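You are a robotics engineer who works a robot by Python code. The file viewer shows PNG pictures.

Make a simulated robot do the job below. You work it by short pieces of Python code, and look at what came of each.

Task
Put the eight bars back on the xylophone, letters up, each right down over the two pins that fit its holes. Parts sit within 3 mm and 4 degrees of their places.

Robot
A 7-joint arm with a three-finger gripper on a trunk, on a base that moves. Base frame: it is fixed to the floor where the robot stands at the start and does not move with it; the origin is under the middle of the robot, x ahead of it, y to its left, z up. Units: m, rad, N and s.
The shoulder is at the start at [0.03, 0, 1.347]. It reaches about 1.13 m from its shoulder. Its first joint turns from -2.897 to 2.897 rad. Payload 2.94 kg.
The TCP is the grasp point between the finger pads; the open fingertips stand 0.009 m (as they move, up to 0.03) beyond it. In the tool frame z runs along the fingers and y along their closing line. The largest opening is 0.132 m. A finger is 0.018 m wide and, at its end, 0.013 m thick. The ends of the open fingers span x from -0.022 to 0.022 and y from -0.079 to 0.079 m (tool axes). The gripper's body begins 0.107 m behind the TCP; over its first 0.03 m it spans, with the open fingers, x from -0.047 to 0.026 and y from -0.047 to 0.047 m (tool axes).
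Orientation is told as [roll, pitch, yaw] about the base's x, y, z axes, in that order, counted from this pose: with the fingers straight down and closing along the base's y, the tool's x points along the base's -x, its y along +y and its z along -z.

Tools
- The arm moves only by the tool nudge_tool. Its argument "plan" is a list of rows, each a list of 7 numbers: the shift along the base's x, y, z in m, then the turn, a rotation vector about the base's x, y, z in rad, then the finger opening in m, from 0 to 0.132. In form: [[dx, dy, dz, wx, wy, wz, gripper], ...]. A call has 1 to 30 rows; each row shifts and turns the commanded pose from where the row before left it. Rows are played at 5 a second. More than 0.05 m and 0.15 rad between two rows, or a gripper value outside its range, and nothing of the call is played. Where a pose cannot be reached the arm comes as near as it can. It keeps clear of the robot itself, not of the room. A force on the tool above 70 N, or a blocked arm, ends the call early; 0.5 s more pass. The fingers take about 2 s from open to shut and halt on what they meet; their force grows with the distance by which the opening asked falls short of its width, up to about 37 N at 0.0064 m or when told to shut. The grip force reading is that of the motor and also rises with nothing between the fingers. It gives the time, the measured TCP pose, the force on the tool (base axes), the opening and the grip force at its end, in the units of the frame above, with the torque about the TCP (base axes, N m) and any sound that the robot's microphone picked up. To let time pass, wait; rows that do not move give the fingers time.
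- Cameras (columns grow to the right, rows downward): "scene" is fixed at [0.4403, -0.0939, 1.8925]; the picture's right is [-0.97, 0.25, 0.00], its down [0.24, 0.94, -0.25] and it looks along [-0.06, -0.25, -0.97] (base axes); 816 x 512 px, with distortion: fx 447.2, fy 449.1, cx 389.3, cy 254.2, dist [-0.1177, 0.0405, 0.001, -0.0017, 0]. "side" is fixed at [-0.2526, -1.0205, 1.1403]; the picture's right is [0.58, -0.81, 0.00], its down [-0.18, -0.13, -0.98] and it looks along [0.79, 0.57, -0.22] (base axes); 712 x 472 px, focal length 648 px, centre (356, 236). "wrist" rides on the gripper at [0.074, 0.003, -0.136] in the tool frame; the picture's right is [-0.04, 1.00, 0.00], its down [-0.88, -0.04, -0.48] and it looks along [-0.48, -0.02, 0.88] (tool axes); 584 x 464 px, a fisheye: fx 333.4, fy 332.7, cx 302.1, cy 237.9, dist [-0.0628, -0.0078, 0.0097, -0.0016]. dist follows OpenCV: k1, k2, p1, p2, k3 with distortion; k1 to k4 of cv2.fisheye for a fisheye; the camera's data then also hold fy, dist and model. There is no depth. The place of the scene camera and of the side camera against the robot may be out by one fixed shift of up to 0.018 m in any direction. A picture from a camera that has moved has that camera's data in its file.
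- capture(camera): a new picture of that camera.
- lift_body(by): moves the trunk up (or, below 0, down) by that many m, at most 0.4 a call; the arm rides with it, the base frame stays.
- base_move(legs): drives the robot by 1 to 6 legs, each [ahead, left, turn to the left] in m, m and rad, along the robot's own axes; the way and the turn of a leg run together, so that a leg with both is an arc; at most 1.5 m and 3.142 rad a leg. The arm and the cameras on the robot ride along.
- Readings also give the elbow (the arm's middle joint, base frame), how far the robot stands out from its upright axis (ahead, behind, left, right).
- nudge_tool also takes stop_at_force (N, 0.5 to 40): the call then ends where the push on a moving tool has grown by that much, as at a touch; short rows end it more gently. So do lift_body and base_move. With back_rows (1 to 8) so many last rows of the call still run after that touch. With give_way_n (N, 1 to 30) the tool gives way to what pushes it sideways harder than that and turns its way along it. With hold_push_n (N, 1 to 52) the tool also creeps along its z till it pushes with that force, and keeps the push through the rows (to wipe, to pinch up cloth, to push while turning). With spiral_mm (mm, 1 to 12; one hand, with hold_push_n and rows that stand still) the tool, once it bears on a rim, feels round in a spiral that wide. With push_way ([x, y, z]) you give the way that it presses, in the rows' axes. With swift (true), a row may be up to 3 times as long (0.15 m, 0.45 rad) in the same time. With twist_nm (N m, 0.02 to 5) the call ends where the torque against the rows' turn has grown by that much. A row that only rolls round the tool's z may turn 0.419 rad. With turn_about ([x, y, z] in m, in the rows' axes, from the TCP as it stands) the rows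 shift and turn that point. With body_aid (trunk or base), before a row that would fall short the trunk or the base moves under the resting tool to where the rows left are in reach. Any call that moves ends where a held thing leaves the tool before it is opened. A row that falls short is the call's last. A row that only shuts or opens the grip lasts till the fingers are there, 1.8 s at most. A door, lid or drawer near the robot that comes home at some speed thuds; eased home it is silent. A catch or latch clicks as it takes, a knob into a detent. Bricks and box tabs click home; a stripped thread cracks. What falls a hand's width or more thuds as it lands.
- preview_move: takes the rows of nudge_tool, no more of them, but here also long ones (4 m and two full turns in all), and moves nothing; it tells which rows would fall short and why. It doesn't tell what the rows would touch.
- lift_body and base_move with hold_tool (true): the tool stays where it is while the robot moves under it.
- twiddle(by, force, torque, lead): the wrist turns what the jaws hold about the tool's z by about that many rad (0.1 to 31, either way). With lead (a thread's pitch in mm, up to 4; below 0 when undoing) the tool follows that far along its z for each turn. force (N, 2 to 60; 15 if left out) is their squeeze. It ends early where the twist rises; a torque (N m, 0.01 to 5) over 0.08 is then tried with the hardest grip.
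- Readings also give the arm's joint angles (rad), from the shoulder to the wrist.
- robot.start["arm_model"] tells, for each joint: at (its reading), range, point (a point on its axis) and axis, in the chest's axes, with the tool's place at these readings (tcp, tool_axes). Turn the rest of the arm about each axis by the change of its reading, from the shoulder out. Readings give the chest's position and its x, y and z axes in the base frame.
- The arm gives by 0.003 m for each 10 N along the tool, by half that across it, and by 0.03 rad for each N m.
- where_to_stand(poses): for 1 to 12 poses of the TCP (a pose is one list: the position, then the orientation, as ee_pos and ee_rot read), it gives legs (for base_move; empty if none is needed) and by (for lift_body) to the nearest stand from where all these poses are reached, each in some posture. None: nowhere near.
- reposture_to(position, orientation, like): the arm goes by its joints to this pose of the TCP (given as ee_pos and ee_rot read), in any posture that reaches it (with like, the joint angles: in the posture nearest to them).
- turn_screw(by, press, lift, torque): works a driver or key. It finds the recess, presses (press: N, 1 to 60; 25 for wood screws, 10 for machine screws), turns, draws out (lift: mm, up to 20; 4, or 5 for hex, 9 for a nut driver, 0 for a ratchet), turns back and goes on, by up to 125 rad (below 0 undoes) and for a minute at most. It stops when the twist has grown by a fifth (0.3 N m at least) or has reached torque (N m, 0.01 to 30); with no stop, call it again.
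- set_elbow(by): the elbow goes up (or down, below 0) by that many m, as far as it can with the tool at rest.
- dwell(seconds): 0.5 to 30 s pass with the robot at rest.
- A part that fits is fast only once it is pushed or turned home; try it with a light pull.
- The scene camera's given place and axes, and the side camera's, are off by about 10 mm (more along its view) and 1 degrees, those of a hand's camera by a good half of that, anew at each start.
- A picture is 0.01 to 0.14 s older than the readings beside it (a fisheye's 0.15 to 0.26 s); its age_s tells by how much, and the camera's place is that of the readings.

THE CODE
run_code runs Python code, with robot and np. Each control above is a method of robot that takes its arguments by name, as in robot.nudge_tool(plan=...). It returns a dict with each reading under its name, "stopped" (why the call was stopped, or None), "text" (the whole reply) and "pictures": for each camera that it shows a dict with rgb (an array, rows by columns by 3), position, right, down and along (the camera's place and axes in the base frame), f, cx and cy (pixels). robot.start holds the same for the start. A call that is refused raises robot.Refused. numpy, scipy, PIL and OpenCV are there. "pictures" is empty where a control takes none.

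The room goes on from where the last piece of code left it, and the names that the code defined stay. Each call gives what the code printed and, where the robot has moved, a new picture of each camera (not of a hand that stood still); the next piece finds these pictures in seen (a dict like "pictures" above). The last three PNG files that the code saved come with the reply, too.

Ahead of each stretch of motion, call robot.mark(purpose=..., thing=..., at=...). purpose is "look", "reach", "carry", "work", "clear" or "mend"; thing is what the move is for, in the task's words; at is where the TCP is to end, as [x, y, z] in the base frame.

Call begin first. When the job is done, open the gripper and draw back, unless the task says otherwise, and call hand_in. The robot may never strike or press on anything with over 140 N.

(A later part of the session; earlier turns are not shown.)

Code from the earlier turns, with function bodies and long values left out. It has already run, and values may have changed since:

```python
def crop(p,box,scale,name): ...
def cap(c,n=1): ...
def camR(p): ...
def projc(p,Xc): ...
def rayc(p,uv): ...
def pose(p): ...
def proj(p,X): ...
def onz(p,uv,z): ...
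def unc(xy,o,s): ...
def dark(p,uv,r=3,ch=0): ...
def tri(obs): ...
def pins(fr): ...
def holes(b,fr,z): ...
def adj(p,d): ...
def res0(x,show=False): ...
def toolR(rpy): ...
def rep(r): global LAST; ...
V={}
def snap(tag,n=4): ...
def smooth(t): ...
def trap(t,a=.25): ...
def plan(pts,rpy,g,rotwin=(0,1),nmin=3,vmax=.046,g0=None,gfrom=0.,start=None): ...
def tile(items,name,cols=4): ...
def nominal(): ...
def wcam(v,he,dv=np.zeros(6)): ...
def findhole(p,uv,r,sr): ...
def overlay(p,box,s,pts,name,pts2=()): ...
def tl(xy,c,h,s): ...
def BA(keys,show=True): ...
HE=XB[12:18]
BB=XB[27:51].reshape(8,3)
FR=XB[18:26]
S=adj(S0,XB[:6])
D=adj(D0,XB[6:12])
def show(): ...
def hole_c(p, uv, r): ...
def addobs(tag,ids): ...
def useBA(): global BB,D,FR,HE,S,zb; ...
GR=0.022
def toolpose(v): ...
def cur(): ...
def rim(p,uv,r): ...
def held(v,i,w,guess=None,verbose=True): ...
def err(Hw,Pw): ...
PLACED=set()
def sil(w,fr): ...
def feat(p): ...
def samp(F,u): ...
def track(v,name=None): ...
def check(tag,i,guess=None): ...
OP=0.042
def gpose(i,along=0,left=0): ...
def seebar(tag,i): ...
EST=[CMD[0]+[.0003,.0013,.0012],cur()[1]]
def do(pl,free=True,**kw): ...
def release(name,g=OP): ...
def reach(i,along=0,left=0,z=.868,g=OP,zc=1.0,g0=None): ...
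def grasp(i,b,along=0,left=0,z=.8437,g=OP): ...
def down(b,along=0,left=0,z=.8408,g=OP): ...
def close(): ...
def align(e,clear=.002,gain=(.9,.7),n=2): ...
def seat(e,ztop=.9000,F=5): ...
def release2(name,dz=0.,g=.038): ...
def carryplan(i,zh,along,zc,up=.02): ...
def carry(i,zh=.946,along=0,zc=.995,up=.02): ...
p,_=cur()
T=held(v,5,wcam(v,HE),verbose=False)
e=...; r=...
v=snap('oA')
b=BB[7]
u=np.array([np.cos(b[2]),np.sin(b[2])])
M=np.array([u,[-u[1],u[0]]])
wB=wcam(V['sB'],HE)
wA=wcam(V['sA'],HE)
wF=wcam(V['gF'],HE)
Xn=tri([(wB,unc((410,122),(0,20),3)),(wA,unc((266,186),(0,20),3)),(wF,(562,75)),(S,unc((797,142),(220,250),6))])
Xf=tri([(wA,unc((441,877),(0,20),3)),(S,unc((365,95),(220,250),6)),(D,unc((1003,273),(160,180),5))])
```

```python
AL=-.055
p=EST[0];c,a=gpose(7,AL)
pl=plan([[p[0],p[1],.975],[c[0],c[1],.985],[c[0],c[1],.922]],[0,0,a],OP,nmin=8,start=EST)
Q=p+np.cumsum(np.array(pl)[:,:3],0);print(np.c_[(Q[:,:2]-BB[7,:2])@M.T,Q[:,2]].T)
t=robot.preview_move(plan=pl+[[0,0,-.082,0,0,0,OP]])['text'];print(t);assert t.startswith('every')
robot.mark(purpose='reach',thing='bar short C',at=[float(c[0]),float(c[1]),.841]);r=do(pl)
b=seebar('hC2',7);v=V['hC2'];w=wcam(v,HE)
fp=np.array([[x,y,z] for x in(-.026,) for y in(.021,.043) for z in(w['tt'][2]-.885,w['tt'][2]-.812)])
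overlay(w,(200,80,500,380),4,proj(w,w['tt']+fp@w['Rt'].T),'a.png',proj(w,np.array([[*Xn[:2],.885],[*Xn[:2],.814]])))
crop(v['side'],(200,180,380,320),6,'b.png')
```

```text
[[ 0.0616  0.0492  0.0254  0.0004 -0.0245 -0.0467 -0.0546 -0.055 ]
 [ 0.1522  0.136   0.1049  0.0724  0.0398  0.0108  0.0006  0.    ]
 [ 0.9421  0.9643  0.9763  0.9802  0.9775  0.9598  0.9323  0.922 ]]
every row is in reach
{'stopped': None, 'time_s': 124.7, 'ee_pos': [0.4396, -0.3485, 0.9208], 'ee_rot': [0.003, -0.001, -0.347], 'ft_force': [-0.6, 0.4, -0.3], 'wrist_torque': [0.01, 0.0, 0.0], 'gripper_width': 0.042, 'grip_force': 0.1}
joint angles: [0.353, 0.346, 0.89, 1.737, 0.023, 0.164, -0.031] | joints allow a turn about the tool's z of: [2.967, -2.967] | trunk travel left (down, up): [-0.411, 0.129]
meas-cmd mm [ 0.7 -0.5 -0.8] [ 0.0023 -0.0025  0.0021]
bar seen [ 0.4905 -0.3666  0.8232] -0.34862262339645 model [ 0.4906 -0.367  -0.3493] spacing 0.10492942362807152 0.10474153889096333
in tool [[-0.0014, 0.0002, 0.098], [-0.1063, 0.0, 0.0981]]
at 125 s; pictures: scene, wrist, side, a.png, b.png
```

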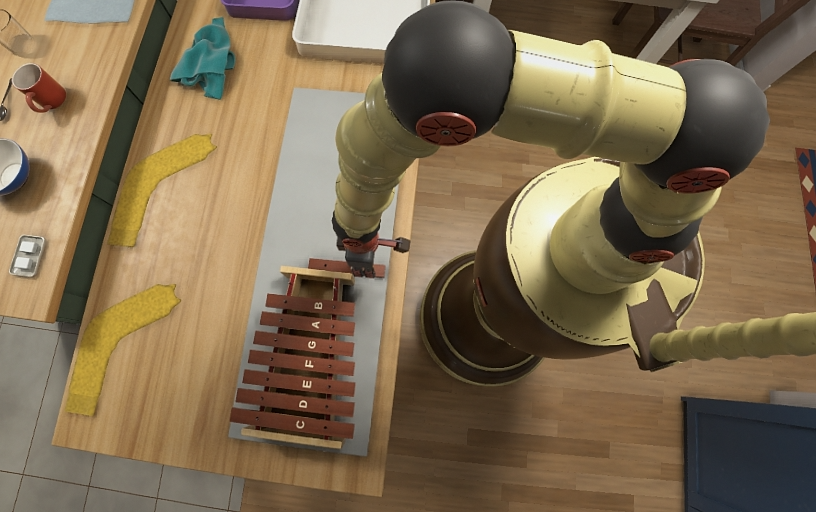

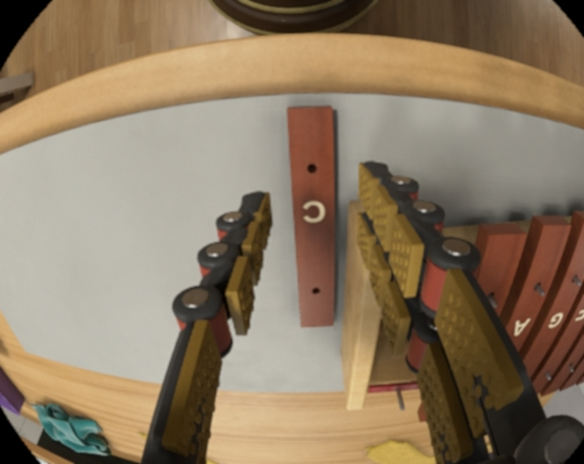

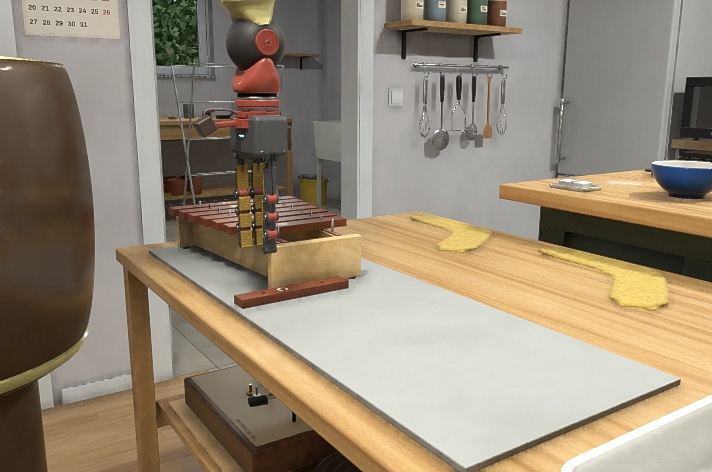

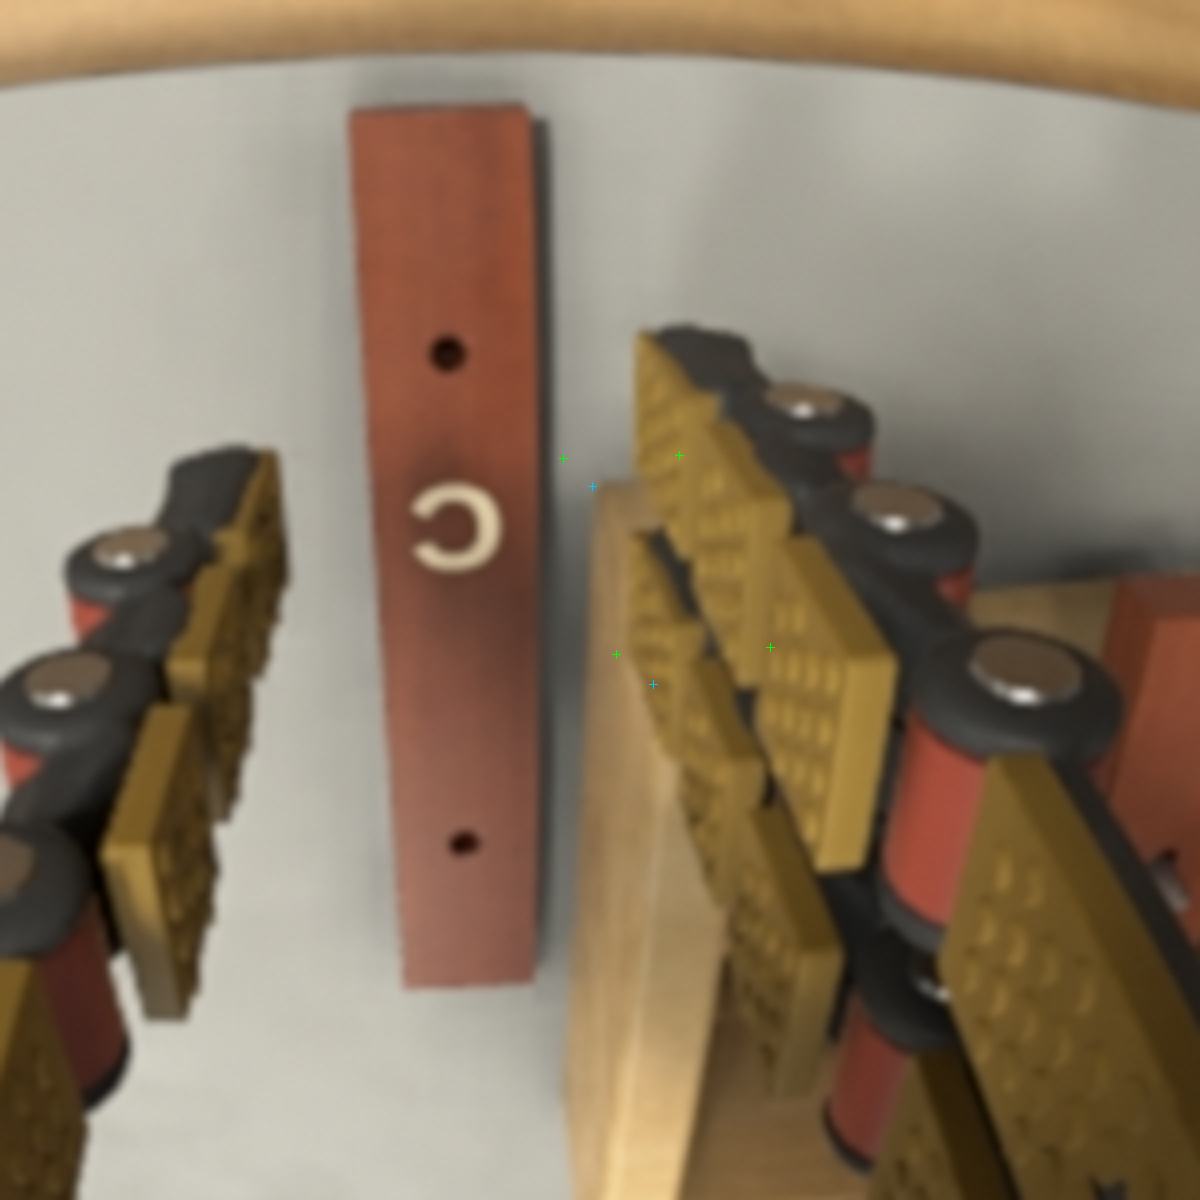

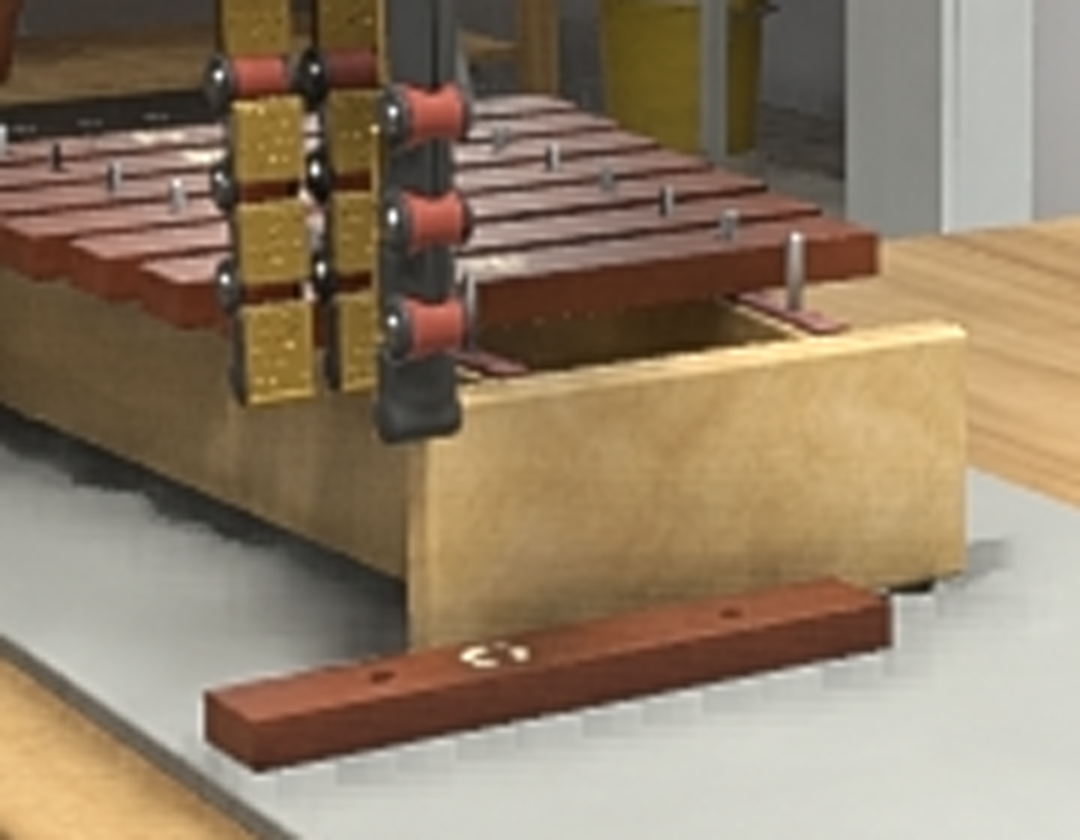

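```python
u=np.array([np.cos(b[2]),np.sin(b[2])]);c=b[:2]+u*(-.056);p,q=cur();p=(p+EST[0])/2
r=do(plan([[c[0],c[1],.91],[c[0],c[1],.8404]],[0,0,b[2]],OP,nmin=7,start=(p,EST[1])))
v=snap('gC2');T=held(v,7,wcam(v,HE),-.056);print(T);assert not r['stopped'] and T[0,2]<.0198 and np.linalg.norm(r['ft_force'])<3
close();v=snap('cC2');T=held(v,7,wcam(v,HE),-.056);print(T)
crop(v['side'],(200,180,380,320),6,'b.png')
pl,c=carryplan(7,.9495,T[:,0].mean(),.99,.09);Q=EST[0]+np.cumsum(np.array(pl)[:,:3],0);print(np.c_[(Q[:,:2]-BB[7,:2])@M.T,Q[:,2]].T)
```

```text
{'stopped': None, 'time_s': 126.6, 'ee_pos': [0.439, -0.3464, 0.8394], 'ee_rot': [0.0, 0.004, -0.348], 'ft_force': [-0.8, -0.5, 0.2], 'wrist_torque': [0.02, -0.01, -0.04], 'gripper_width': 0.042, 'grip_force': 0.0}
joint angles: [0.347, 0.532, 0.946, 1.597, 0.04, 0.066, -0.045] | joints allow a turn about the tool's z of: [5.76, -5.76] | trunk travel left (down, up): [-0.411, 0.129]
meas-cmd mm [ 1.2  0.6 -1.4] [0.0016 0.0029 0.    ]
hole 0 [312.2432 226.6874] [312.836  226.7326] [11.8 13.8]
hole 1 [316.6142 370.1535] [316.7327 370.1435] [5.2 9.2]
[[-0.0043 -0.0012  0.0153]
 [-0.109  -0.0015  0.0153]]
{'stopped': None, 'time_s': 128.3, 'ee_pos': [0.4385, -0.3471, 0.8405], 'ee_rot': [0.0, 0.006, -0.348], 'ft_force': [0.4, 0.2, 0.5], 'wrist_torque': [0.02, 0.0, 0.01], 'gripper_width': 0.0298, 'grip_force': 36.4}
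mean force: [0.17, 0.14, -0.14] | joint angles: [0.349, 0.532, 0.942, 1.599, 0.03, 0.07, -0.035] | joints allow a turn about the tool's z of: [5.76, -5.76] | trunk travel left (down, up): [-0.411, 0.129]
meas-cmd mm [0.7 0.  0.1] [0.0024 0.0045 0.0002]
hole 0 [314.1153 225.8434] [314.9343 225.624 ] [12.  13.9]
hole 1 [317.531  369.2463] [317.5038 369.274 ] [5. 9.]
[[-0.004  -0.0002  0.0158]
 [-0.1088 -0.001   0.0158]]
[[-0.0564 -0.0564 -0.0564 -0.0564 -0.0564 -0.0564 -0.0546 -0.0359 -0.0127  0.0031  0.0057  0.0058]
 [ 0.0005  0.0005  0.0005  0.0005  0.0005  0.0005  0.0024  0.0225  0.0474  0.0644  0.0671  0.0673]
 [ 0.8425  0.8455  0.8525  0.8732  0.906   0.9405  0.9747  0.994   0.9976  0.9767  0.9564  0.9495]]
at 128 s; pictures: scene, wrist, side, b.png
```

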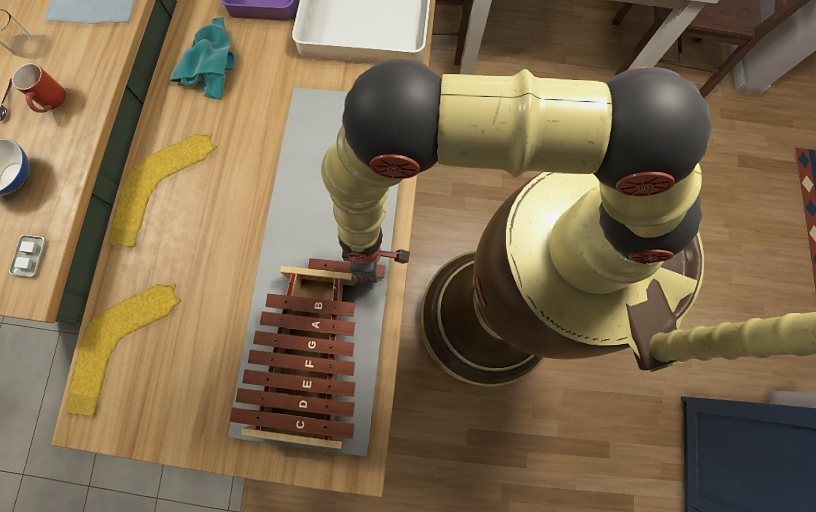

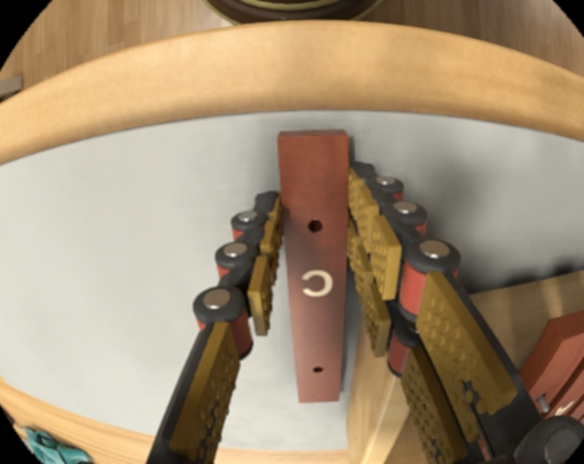

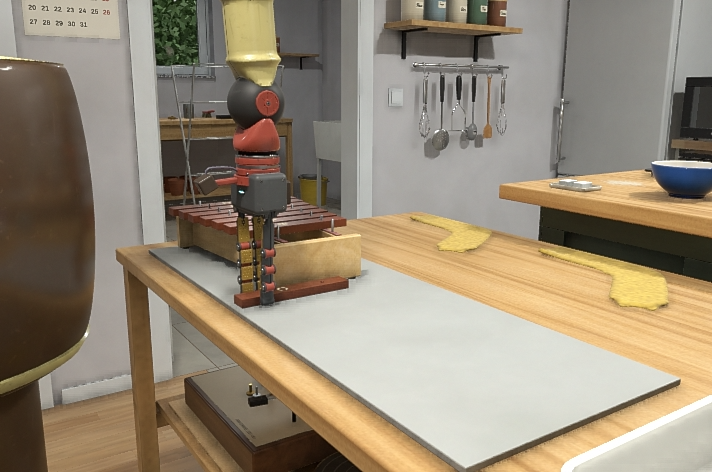

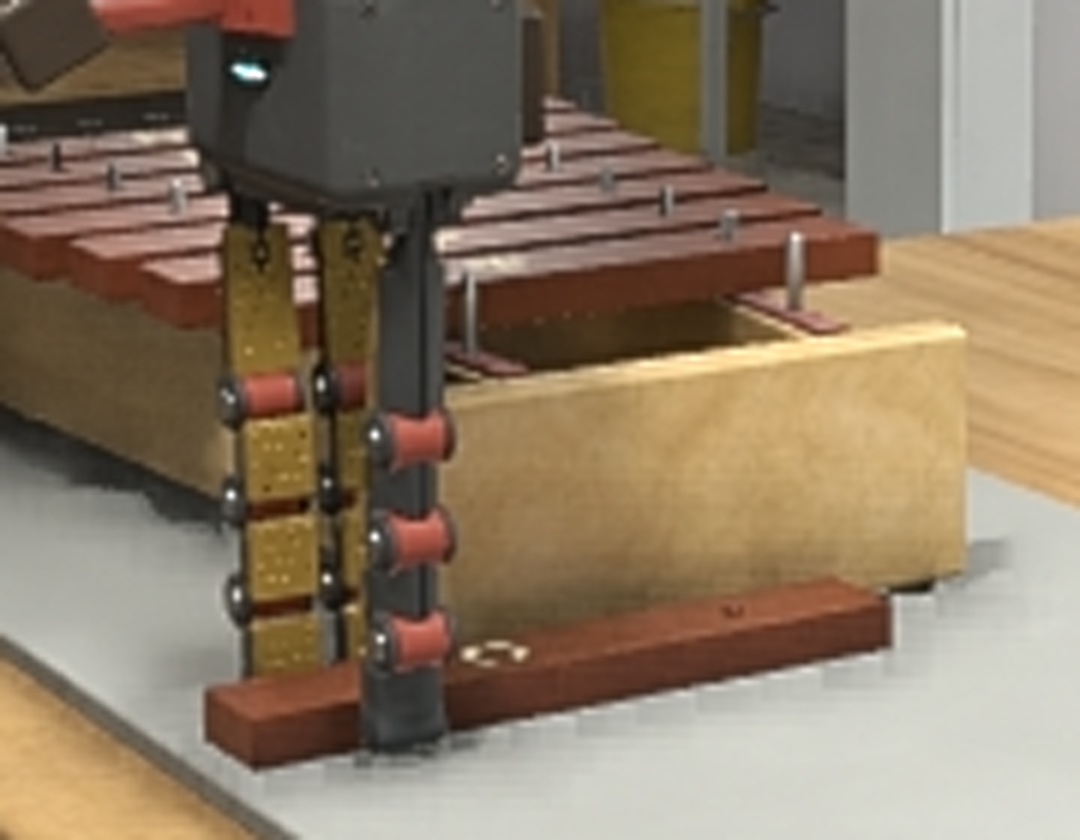

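```python
p=EST[0]+[0,0,.005]
pl=[[0,0,.002,0,0,0,GR],[0,0,.003,0,0,0,GR]]+plan([[p[0],p[1],.90],[p[0],p[1],.968],[c[0],c[1],.975],[c[0],c[1],.9485]],[0,0,FR[2]+.003],GR,rotwin=(.5,.95),nmin=13,start=(p,EST[1]),vmax=.042)
t=robot.preview_move(plan=pl)['text'];print(t);assert t.startswith('every')
robot.mark(purpose='carry',thing='bar short C',at=[float(c[0]),float(c[1]),.931]);r=do(pl);assert not r['stopped']
e=check('pC2',7,-.0564);v=V['pC2'];w=wcam(v,HE);held(v,7,w,-.0564)
crop(v['side'],(230,190,380,270),9,'c.png')
```

```text
every row is in reach
{'stopped': None, 'time_s': 132.1, 'ee_pos': [0.5203, -0.3059, 0.9492], 'ee_rot': [0.003, 0.003, -0.367], 'ft_force': [0.1, 0.3, -1.3], 'wrist_torque': [0.06, 0.06, 0.01], 'gripper_width': 0.0298, 'grip_force': 35.6}
joint angles: [0.209, 0.386, 0.801, 1.637, 0.017, 0.312, 0.134] | joints allow a turn about the tool's z of: [2.793, -3.142] | trunk travel left (down, up): [-0.411, 0.129]
meas-cmd mm [ 0.7 -0.1  0.8] [ 0.0045  0.0017 -0.003 ]
track dv [-0.0002  0.0015  0.      0.0006  0.0008  0.0018] [-0.0003 -0.0004] n 66 rms px 0.37
in tool [[-0.0041, -0.0003, 0.0158], [-0.1088, -0.0009, 0.0158]]
pin-hole (along,left) mm [[0.02, -1.3], [0.02, -0.85]] bar top z [0.9335 0.933 ] pin top [0.9106 0.9106]
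(array([-0.0004, -0.001 , -0.0226]), np.float64(0.004349006771536379))
hole 0 [313.973  226.0724] [314.7535 225.6862] [12.1 14.1]
hole 1 [317.6144 369.2727] [317.6327 369.2837] [5.  9.2]
at 132 s; pictures: scene, wrist, side, a.png, b.png, c.png
```

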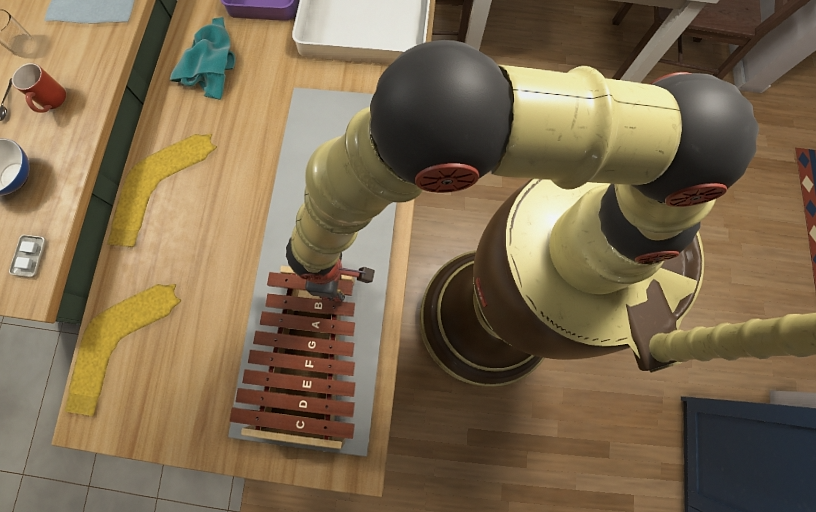

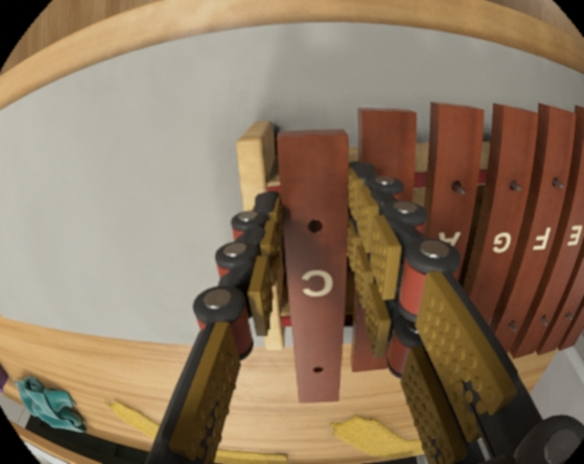

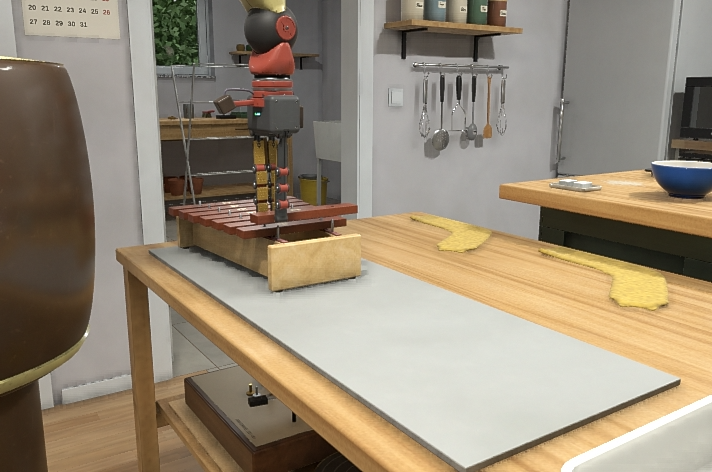

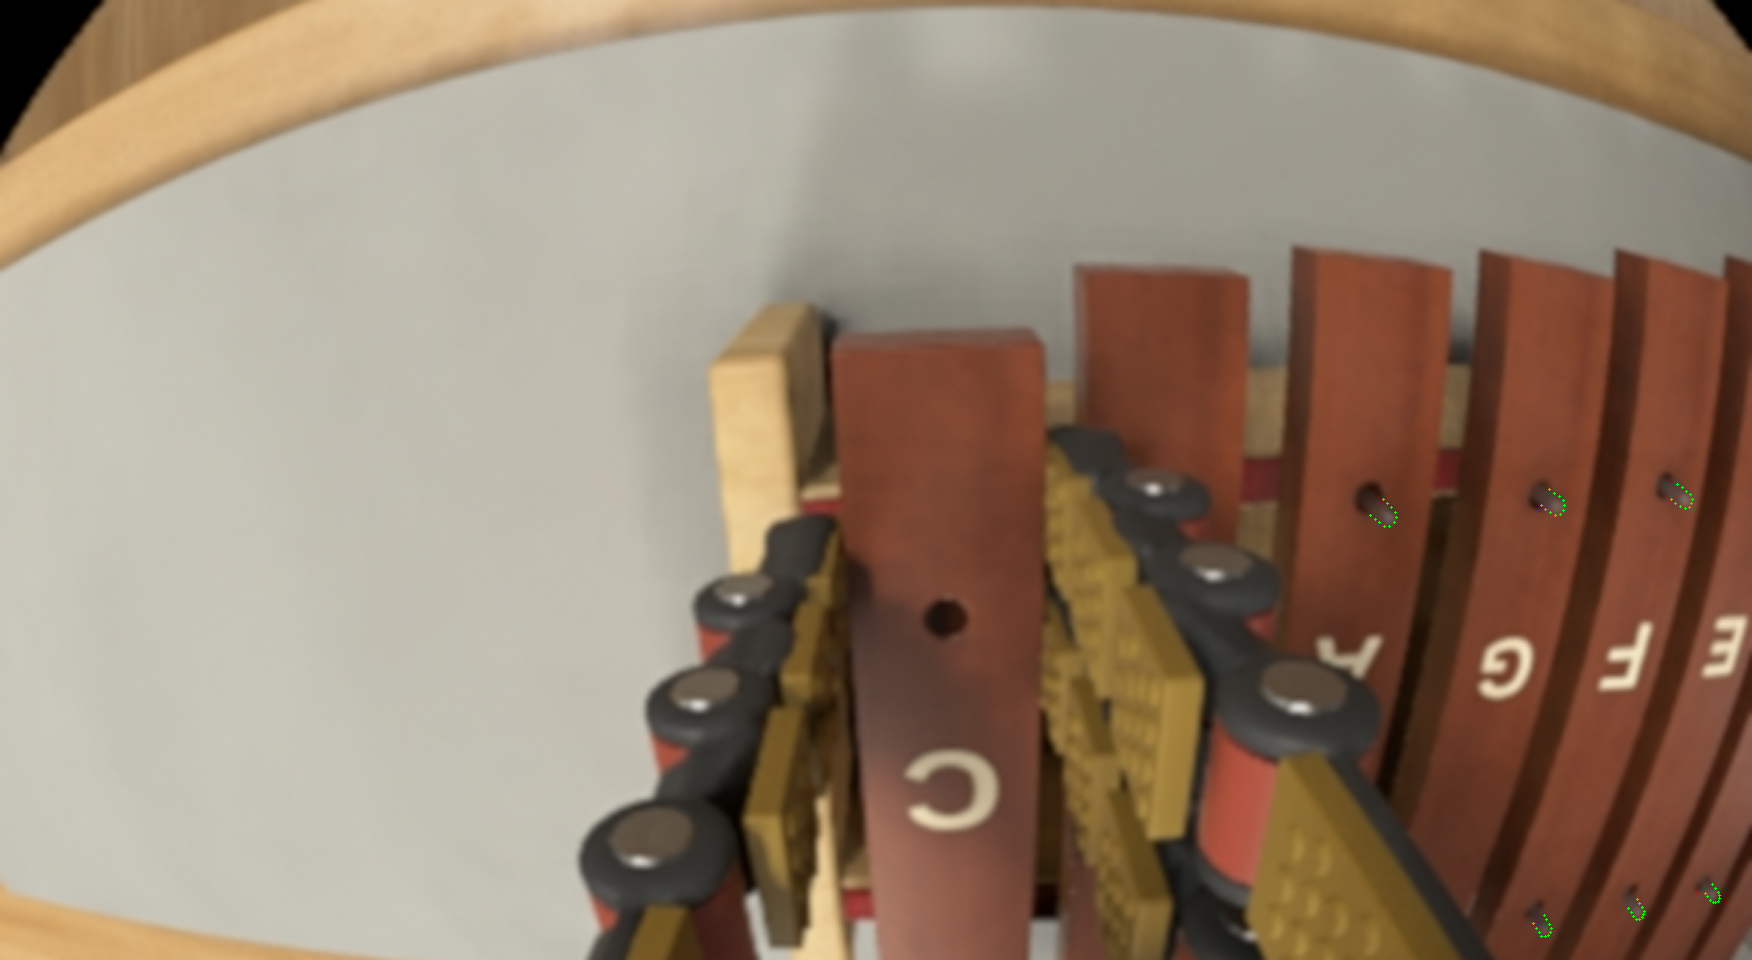

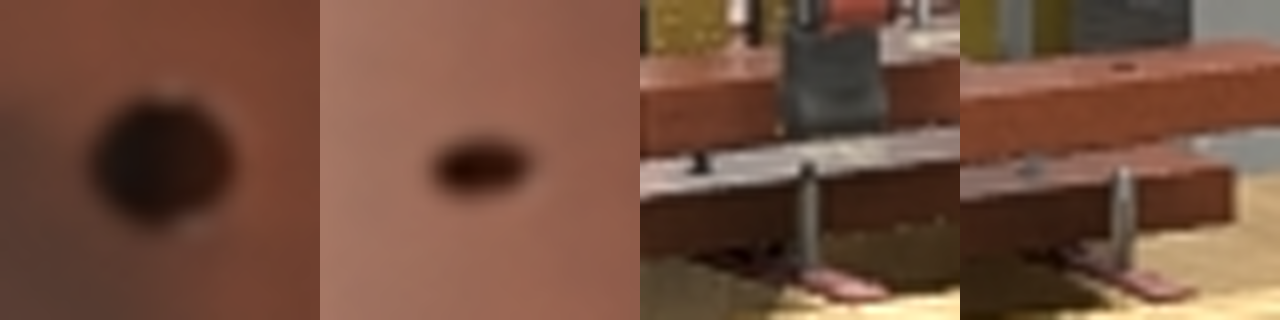

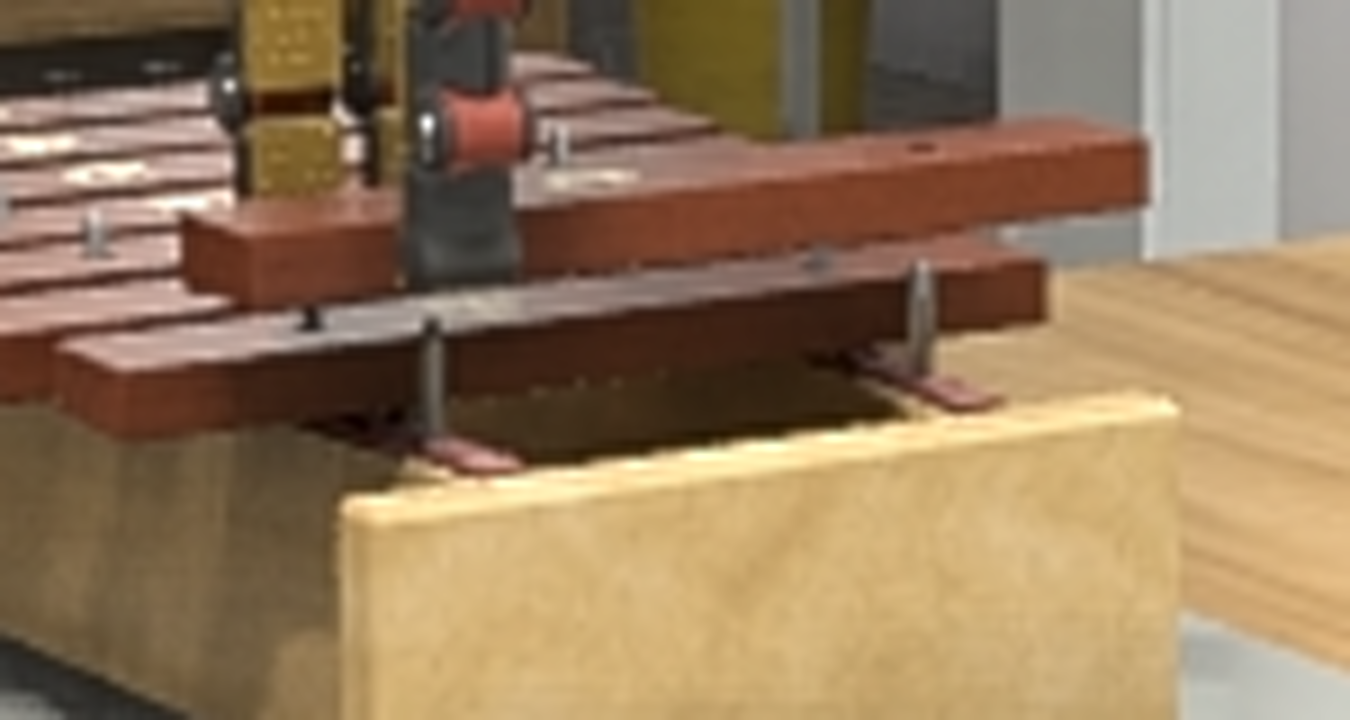

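```python
uF=np.array([np.cos(FR[2]),np.sin(FR[2]),0]);lF=np.array([-uF[1],uF[0],0]);c7=pins(FR)[7,:,0].mean(0)
def boardedge(w,als,z=.885):
    F=feat(w);out=[]
    for a in als:
        ls=np.arange(-.046,-.036,.00005);X=c7+uF*a+lF*ls[:,None];X[:,2]=z;f=w['f32'];G=(f[...,0]-f[...,2])[...,None];pr=samp(G,proj(w,X))[:,0]
        th=(pr[:20].mean()+pr[-20:].mean())/2;out.append(ls[np.argmax(pr>th)])
    return (np.array(out)*1000).round(2)
sv=set(PLACED)
for k,pl_ in(('qB',{0,2,4}),('sB',{0,2,4}),('sA',{0,1,2,3,4,6})):
    PLACED.clear();PLACED.update(pl_);print(k,boardedge(track(V[k]),[-.078,-.06,-.045,0,.05,.075]))
PLACED.clear();PLACED.update(sv)
print('pC2',boardedge(track(V['pC2']),[-.078,-.06,-.045,.075]))
align(e,clear=.0015,gain=(.8,.6),n=2);e=check('qC2',7,-.0564);print('qC2',boardedge(track(V['qC2']),[-.078,-.06,-.045,.075]))
```

```text
track dv [ 0.0006 -0.001   0.0005 -0.0002  0.0008  0.0002] [ 0.0001 -0.0002] n 131 rms px 0.59
qB [-41.8  -41.85 -41.4  -41.6  -41.75 -44.1 ]
track dv [-0.0003  0.0002  0.0005  0.0008 -0.0024  0.0011] [ 0.0001 -0.0002] n 116 rms px 0.61
sB [-40.95 -41.8  -41.6  -44.85 -41.75 -42.35]
track dv [-0.0008 -0.0005  0.0003 -0.0002 -0.0004  0.0014] [-0.0001 -0.0004] n 114 rms px 0.67
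sA [-41.05 -41.05 -41.   -41.   -41.   -41.15]
track dv [-0.0002  0.0015  0.      0.0006  0.0008  0.0018] [-0.0003 -0.0004] n 66 rms px 0.37
pC2 [-41.2  -41.15 -41.1  -41.3 ]
{'stopped': None, 'time_s': 132.9, 'ee_pos': [0.5178, -0.3067, 0.9413], 'ee_rot': [0.003, 0.003, -0.367], 'ft_force': [-0.1, 0.4, -1.3], 'wrist_torque': [0.0, 0.01, 0.0], 'gripper_width': 0.0298, 'grip_force': 36.0}
joint angles: [0.213, 0.401, 0.806, 1.628, 0.017, 0.302, 0.131] | joints allow a turn about the tool's z of: [2.793, -3.142] | trunk travel left (down, up): [-0.411, 0.129]
meas-cmd mm [-1.3 -0.5  0.9] [ 0.0027  0.0016 -0.0054]
track dv [ 0.0005  0.001  -0.0005  0.      0.0034  0.0004] [-0.0002 -0.0004] n 66 rms px 0.32
in tool [[-0.0041, -0.0003, 0.0158], [-0.1088, -0.0009, 0.0158]]
pin-hole (along,left) mm [[0.86, 0.73], [0.87, 1.3]] bar top z [0.9251 0.9244] pin top [0.9106 0.9106]
(array([ 0.0012,  0.0006, -0.0141]), np.float64(0.005426907764067401))
track dv [ 0.0005  0.001  -0.0005  0.      0.0034  0.0004] [-0.0002 -0.0004] n 66 rms px 0.32
qC2 [-41.25 -41.3  -41.8  -41.5 ]
at 133 s; pictures: scene, wrist, side, a.png, b.png
```

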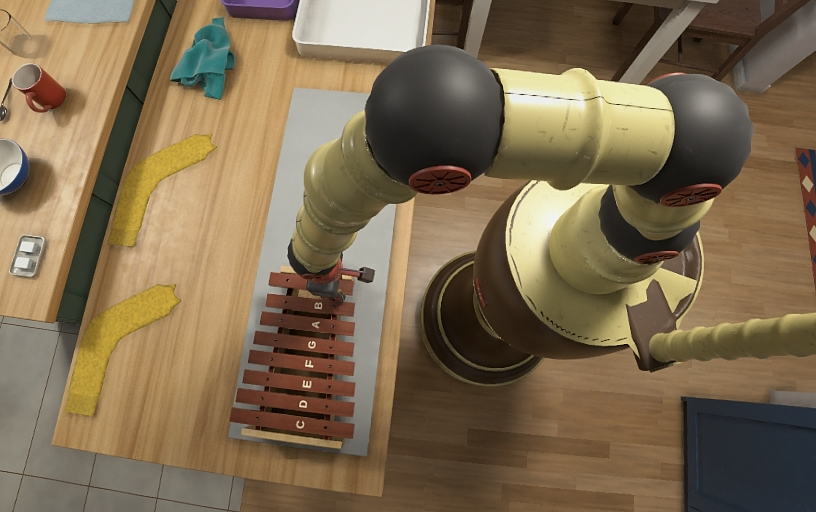

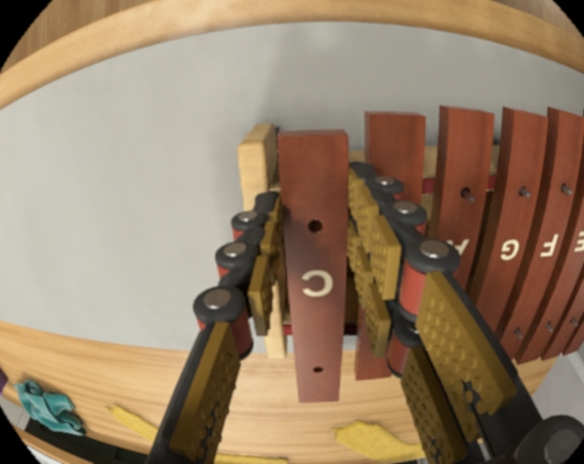

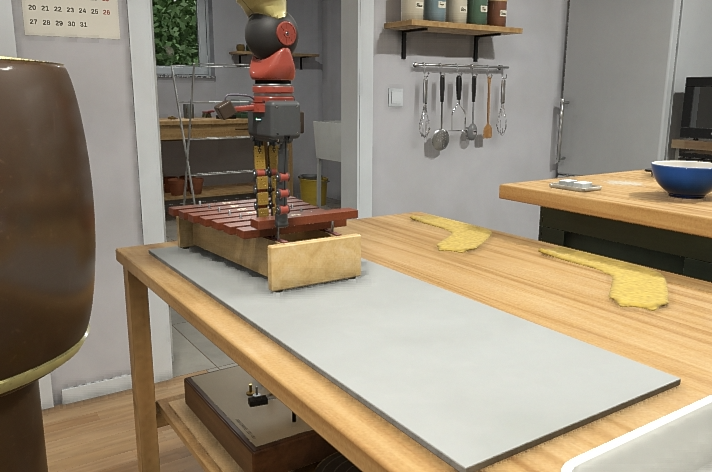

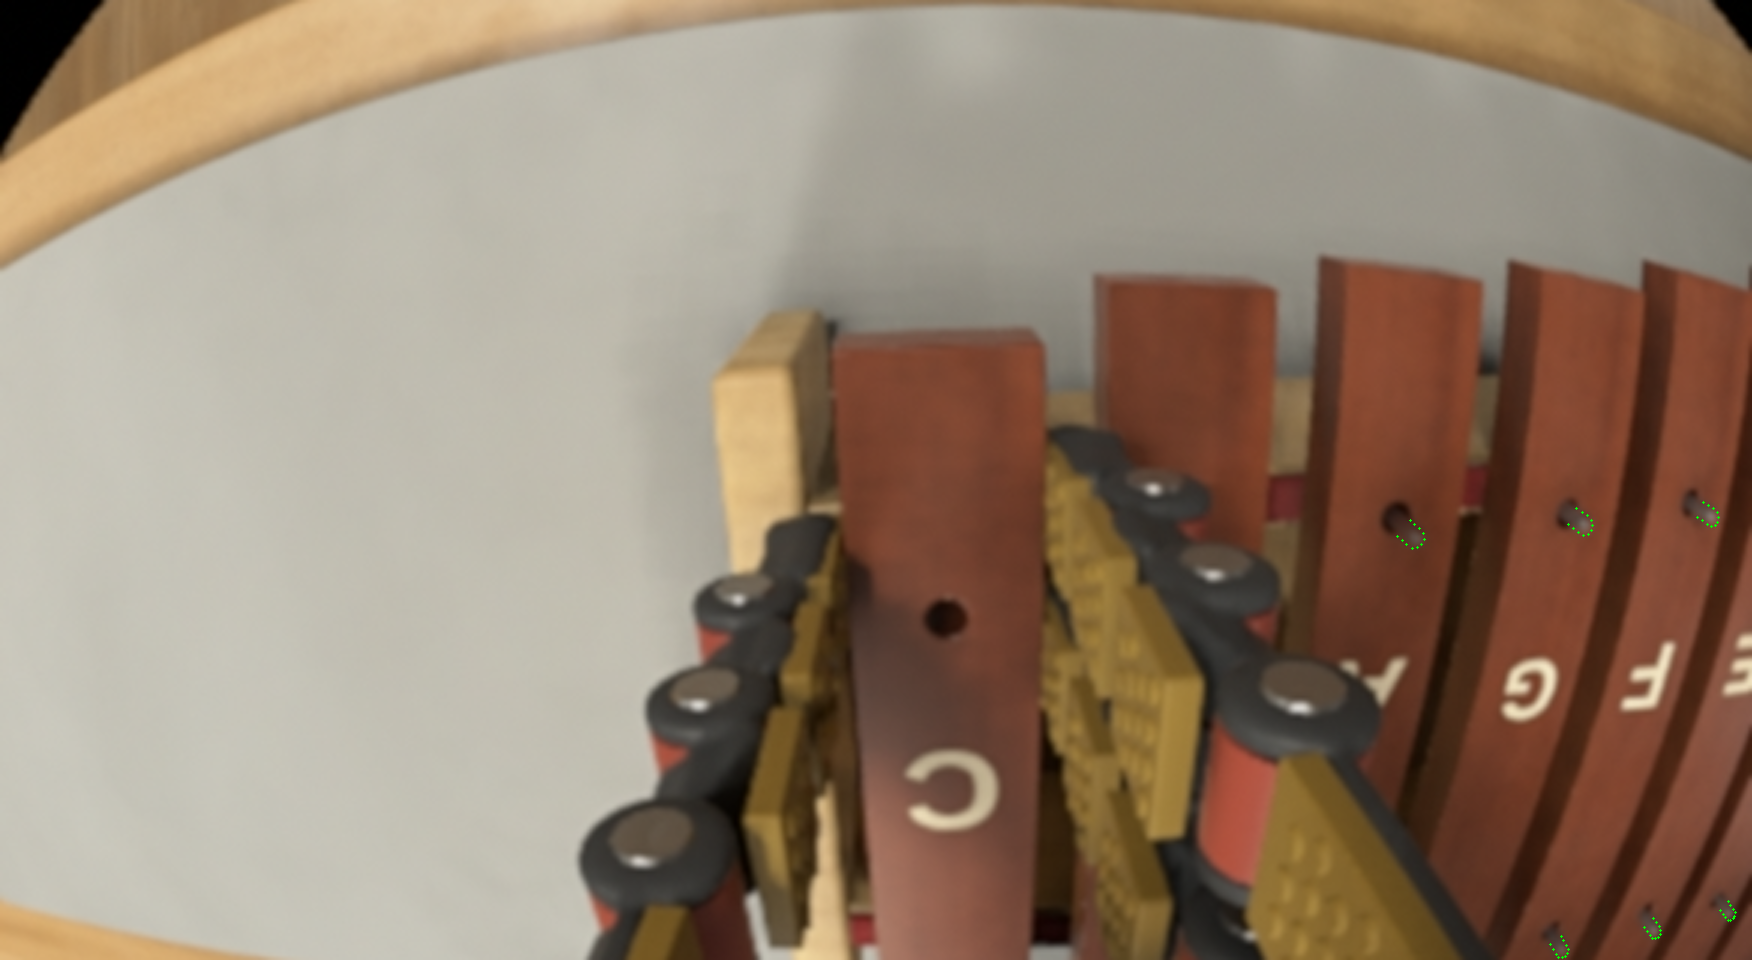

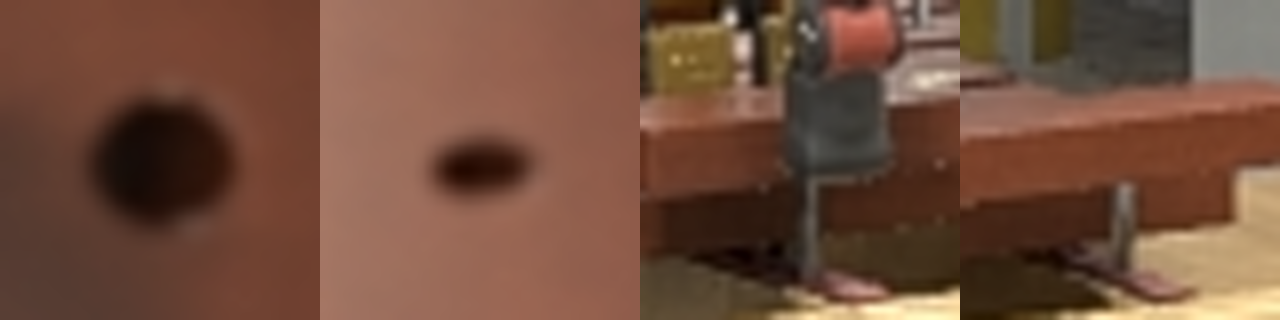

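```python
r=do([[.0007,0,-.0006,0,0,.002,GR],[0,0,-.002,0,0,0,GR],[0,0,-.003,0,0,0,GR],[0,0,-.003,0,0,0,GR],[0,0,-.002,0,0,0,GR]],free=False,stop_at_force=3.5);e=check('sC2',7,-.0564)
crop(V['sC2']['side'],(230,190,380,270),9,'c.png')
```

```text
{'stopped': None, 'time_s': 134.3, 'ee_pos': [0.5194, -0.3051, 0.93], 'ee_rot': [0.003, 0.003, -0.359], 'ft_force': [0.2, 0.6, -0.7], 'wrist_torque': [0.03, 0.07, 0.01], 'gripper_width': 0.0298, 'grip_force': 35.5}
joint angles: [0.211, 0.426, 0.813, 1.613, 0.017, 0.29, 0.124] | joints allow a turn about the tool's z of: [2.793, -3.142] | trunk travel left (down, up): [-0.411, 0.129]
meas-cmd mm [-0.2  1.2 -0.1] [0.0028 0.0012 0.0016]
track dv [ 0.     -0.0002 -0.0006 -0.0001  0.0022  0.0025] [-0.0003 -0.0003] n 52 rms px 0.32
in tool [[-0.0036, -0.0002, 0.0153], [-0.1083, -0.001, 0.0153]]
pin-hole (along,left) mm [[0.52, -0.16], [0.52, -0.5]] bar top z [0.9141 0.9135] pin top [0.9106 0.9106]
(array([ 0.0004, -0.0005, -0.0032]), np.float64(-0.003246012958409983))
at 134 s; pictures: scene, wrist, side, a.png, b.png, c.png
```

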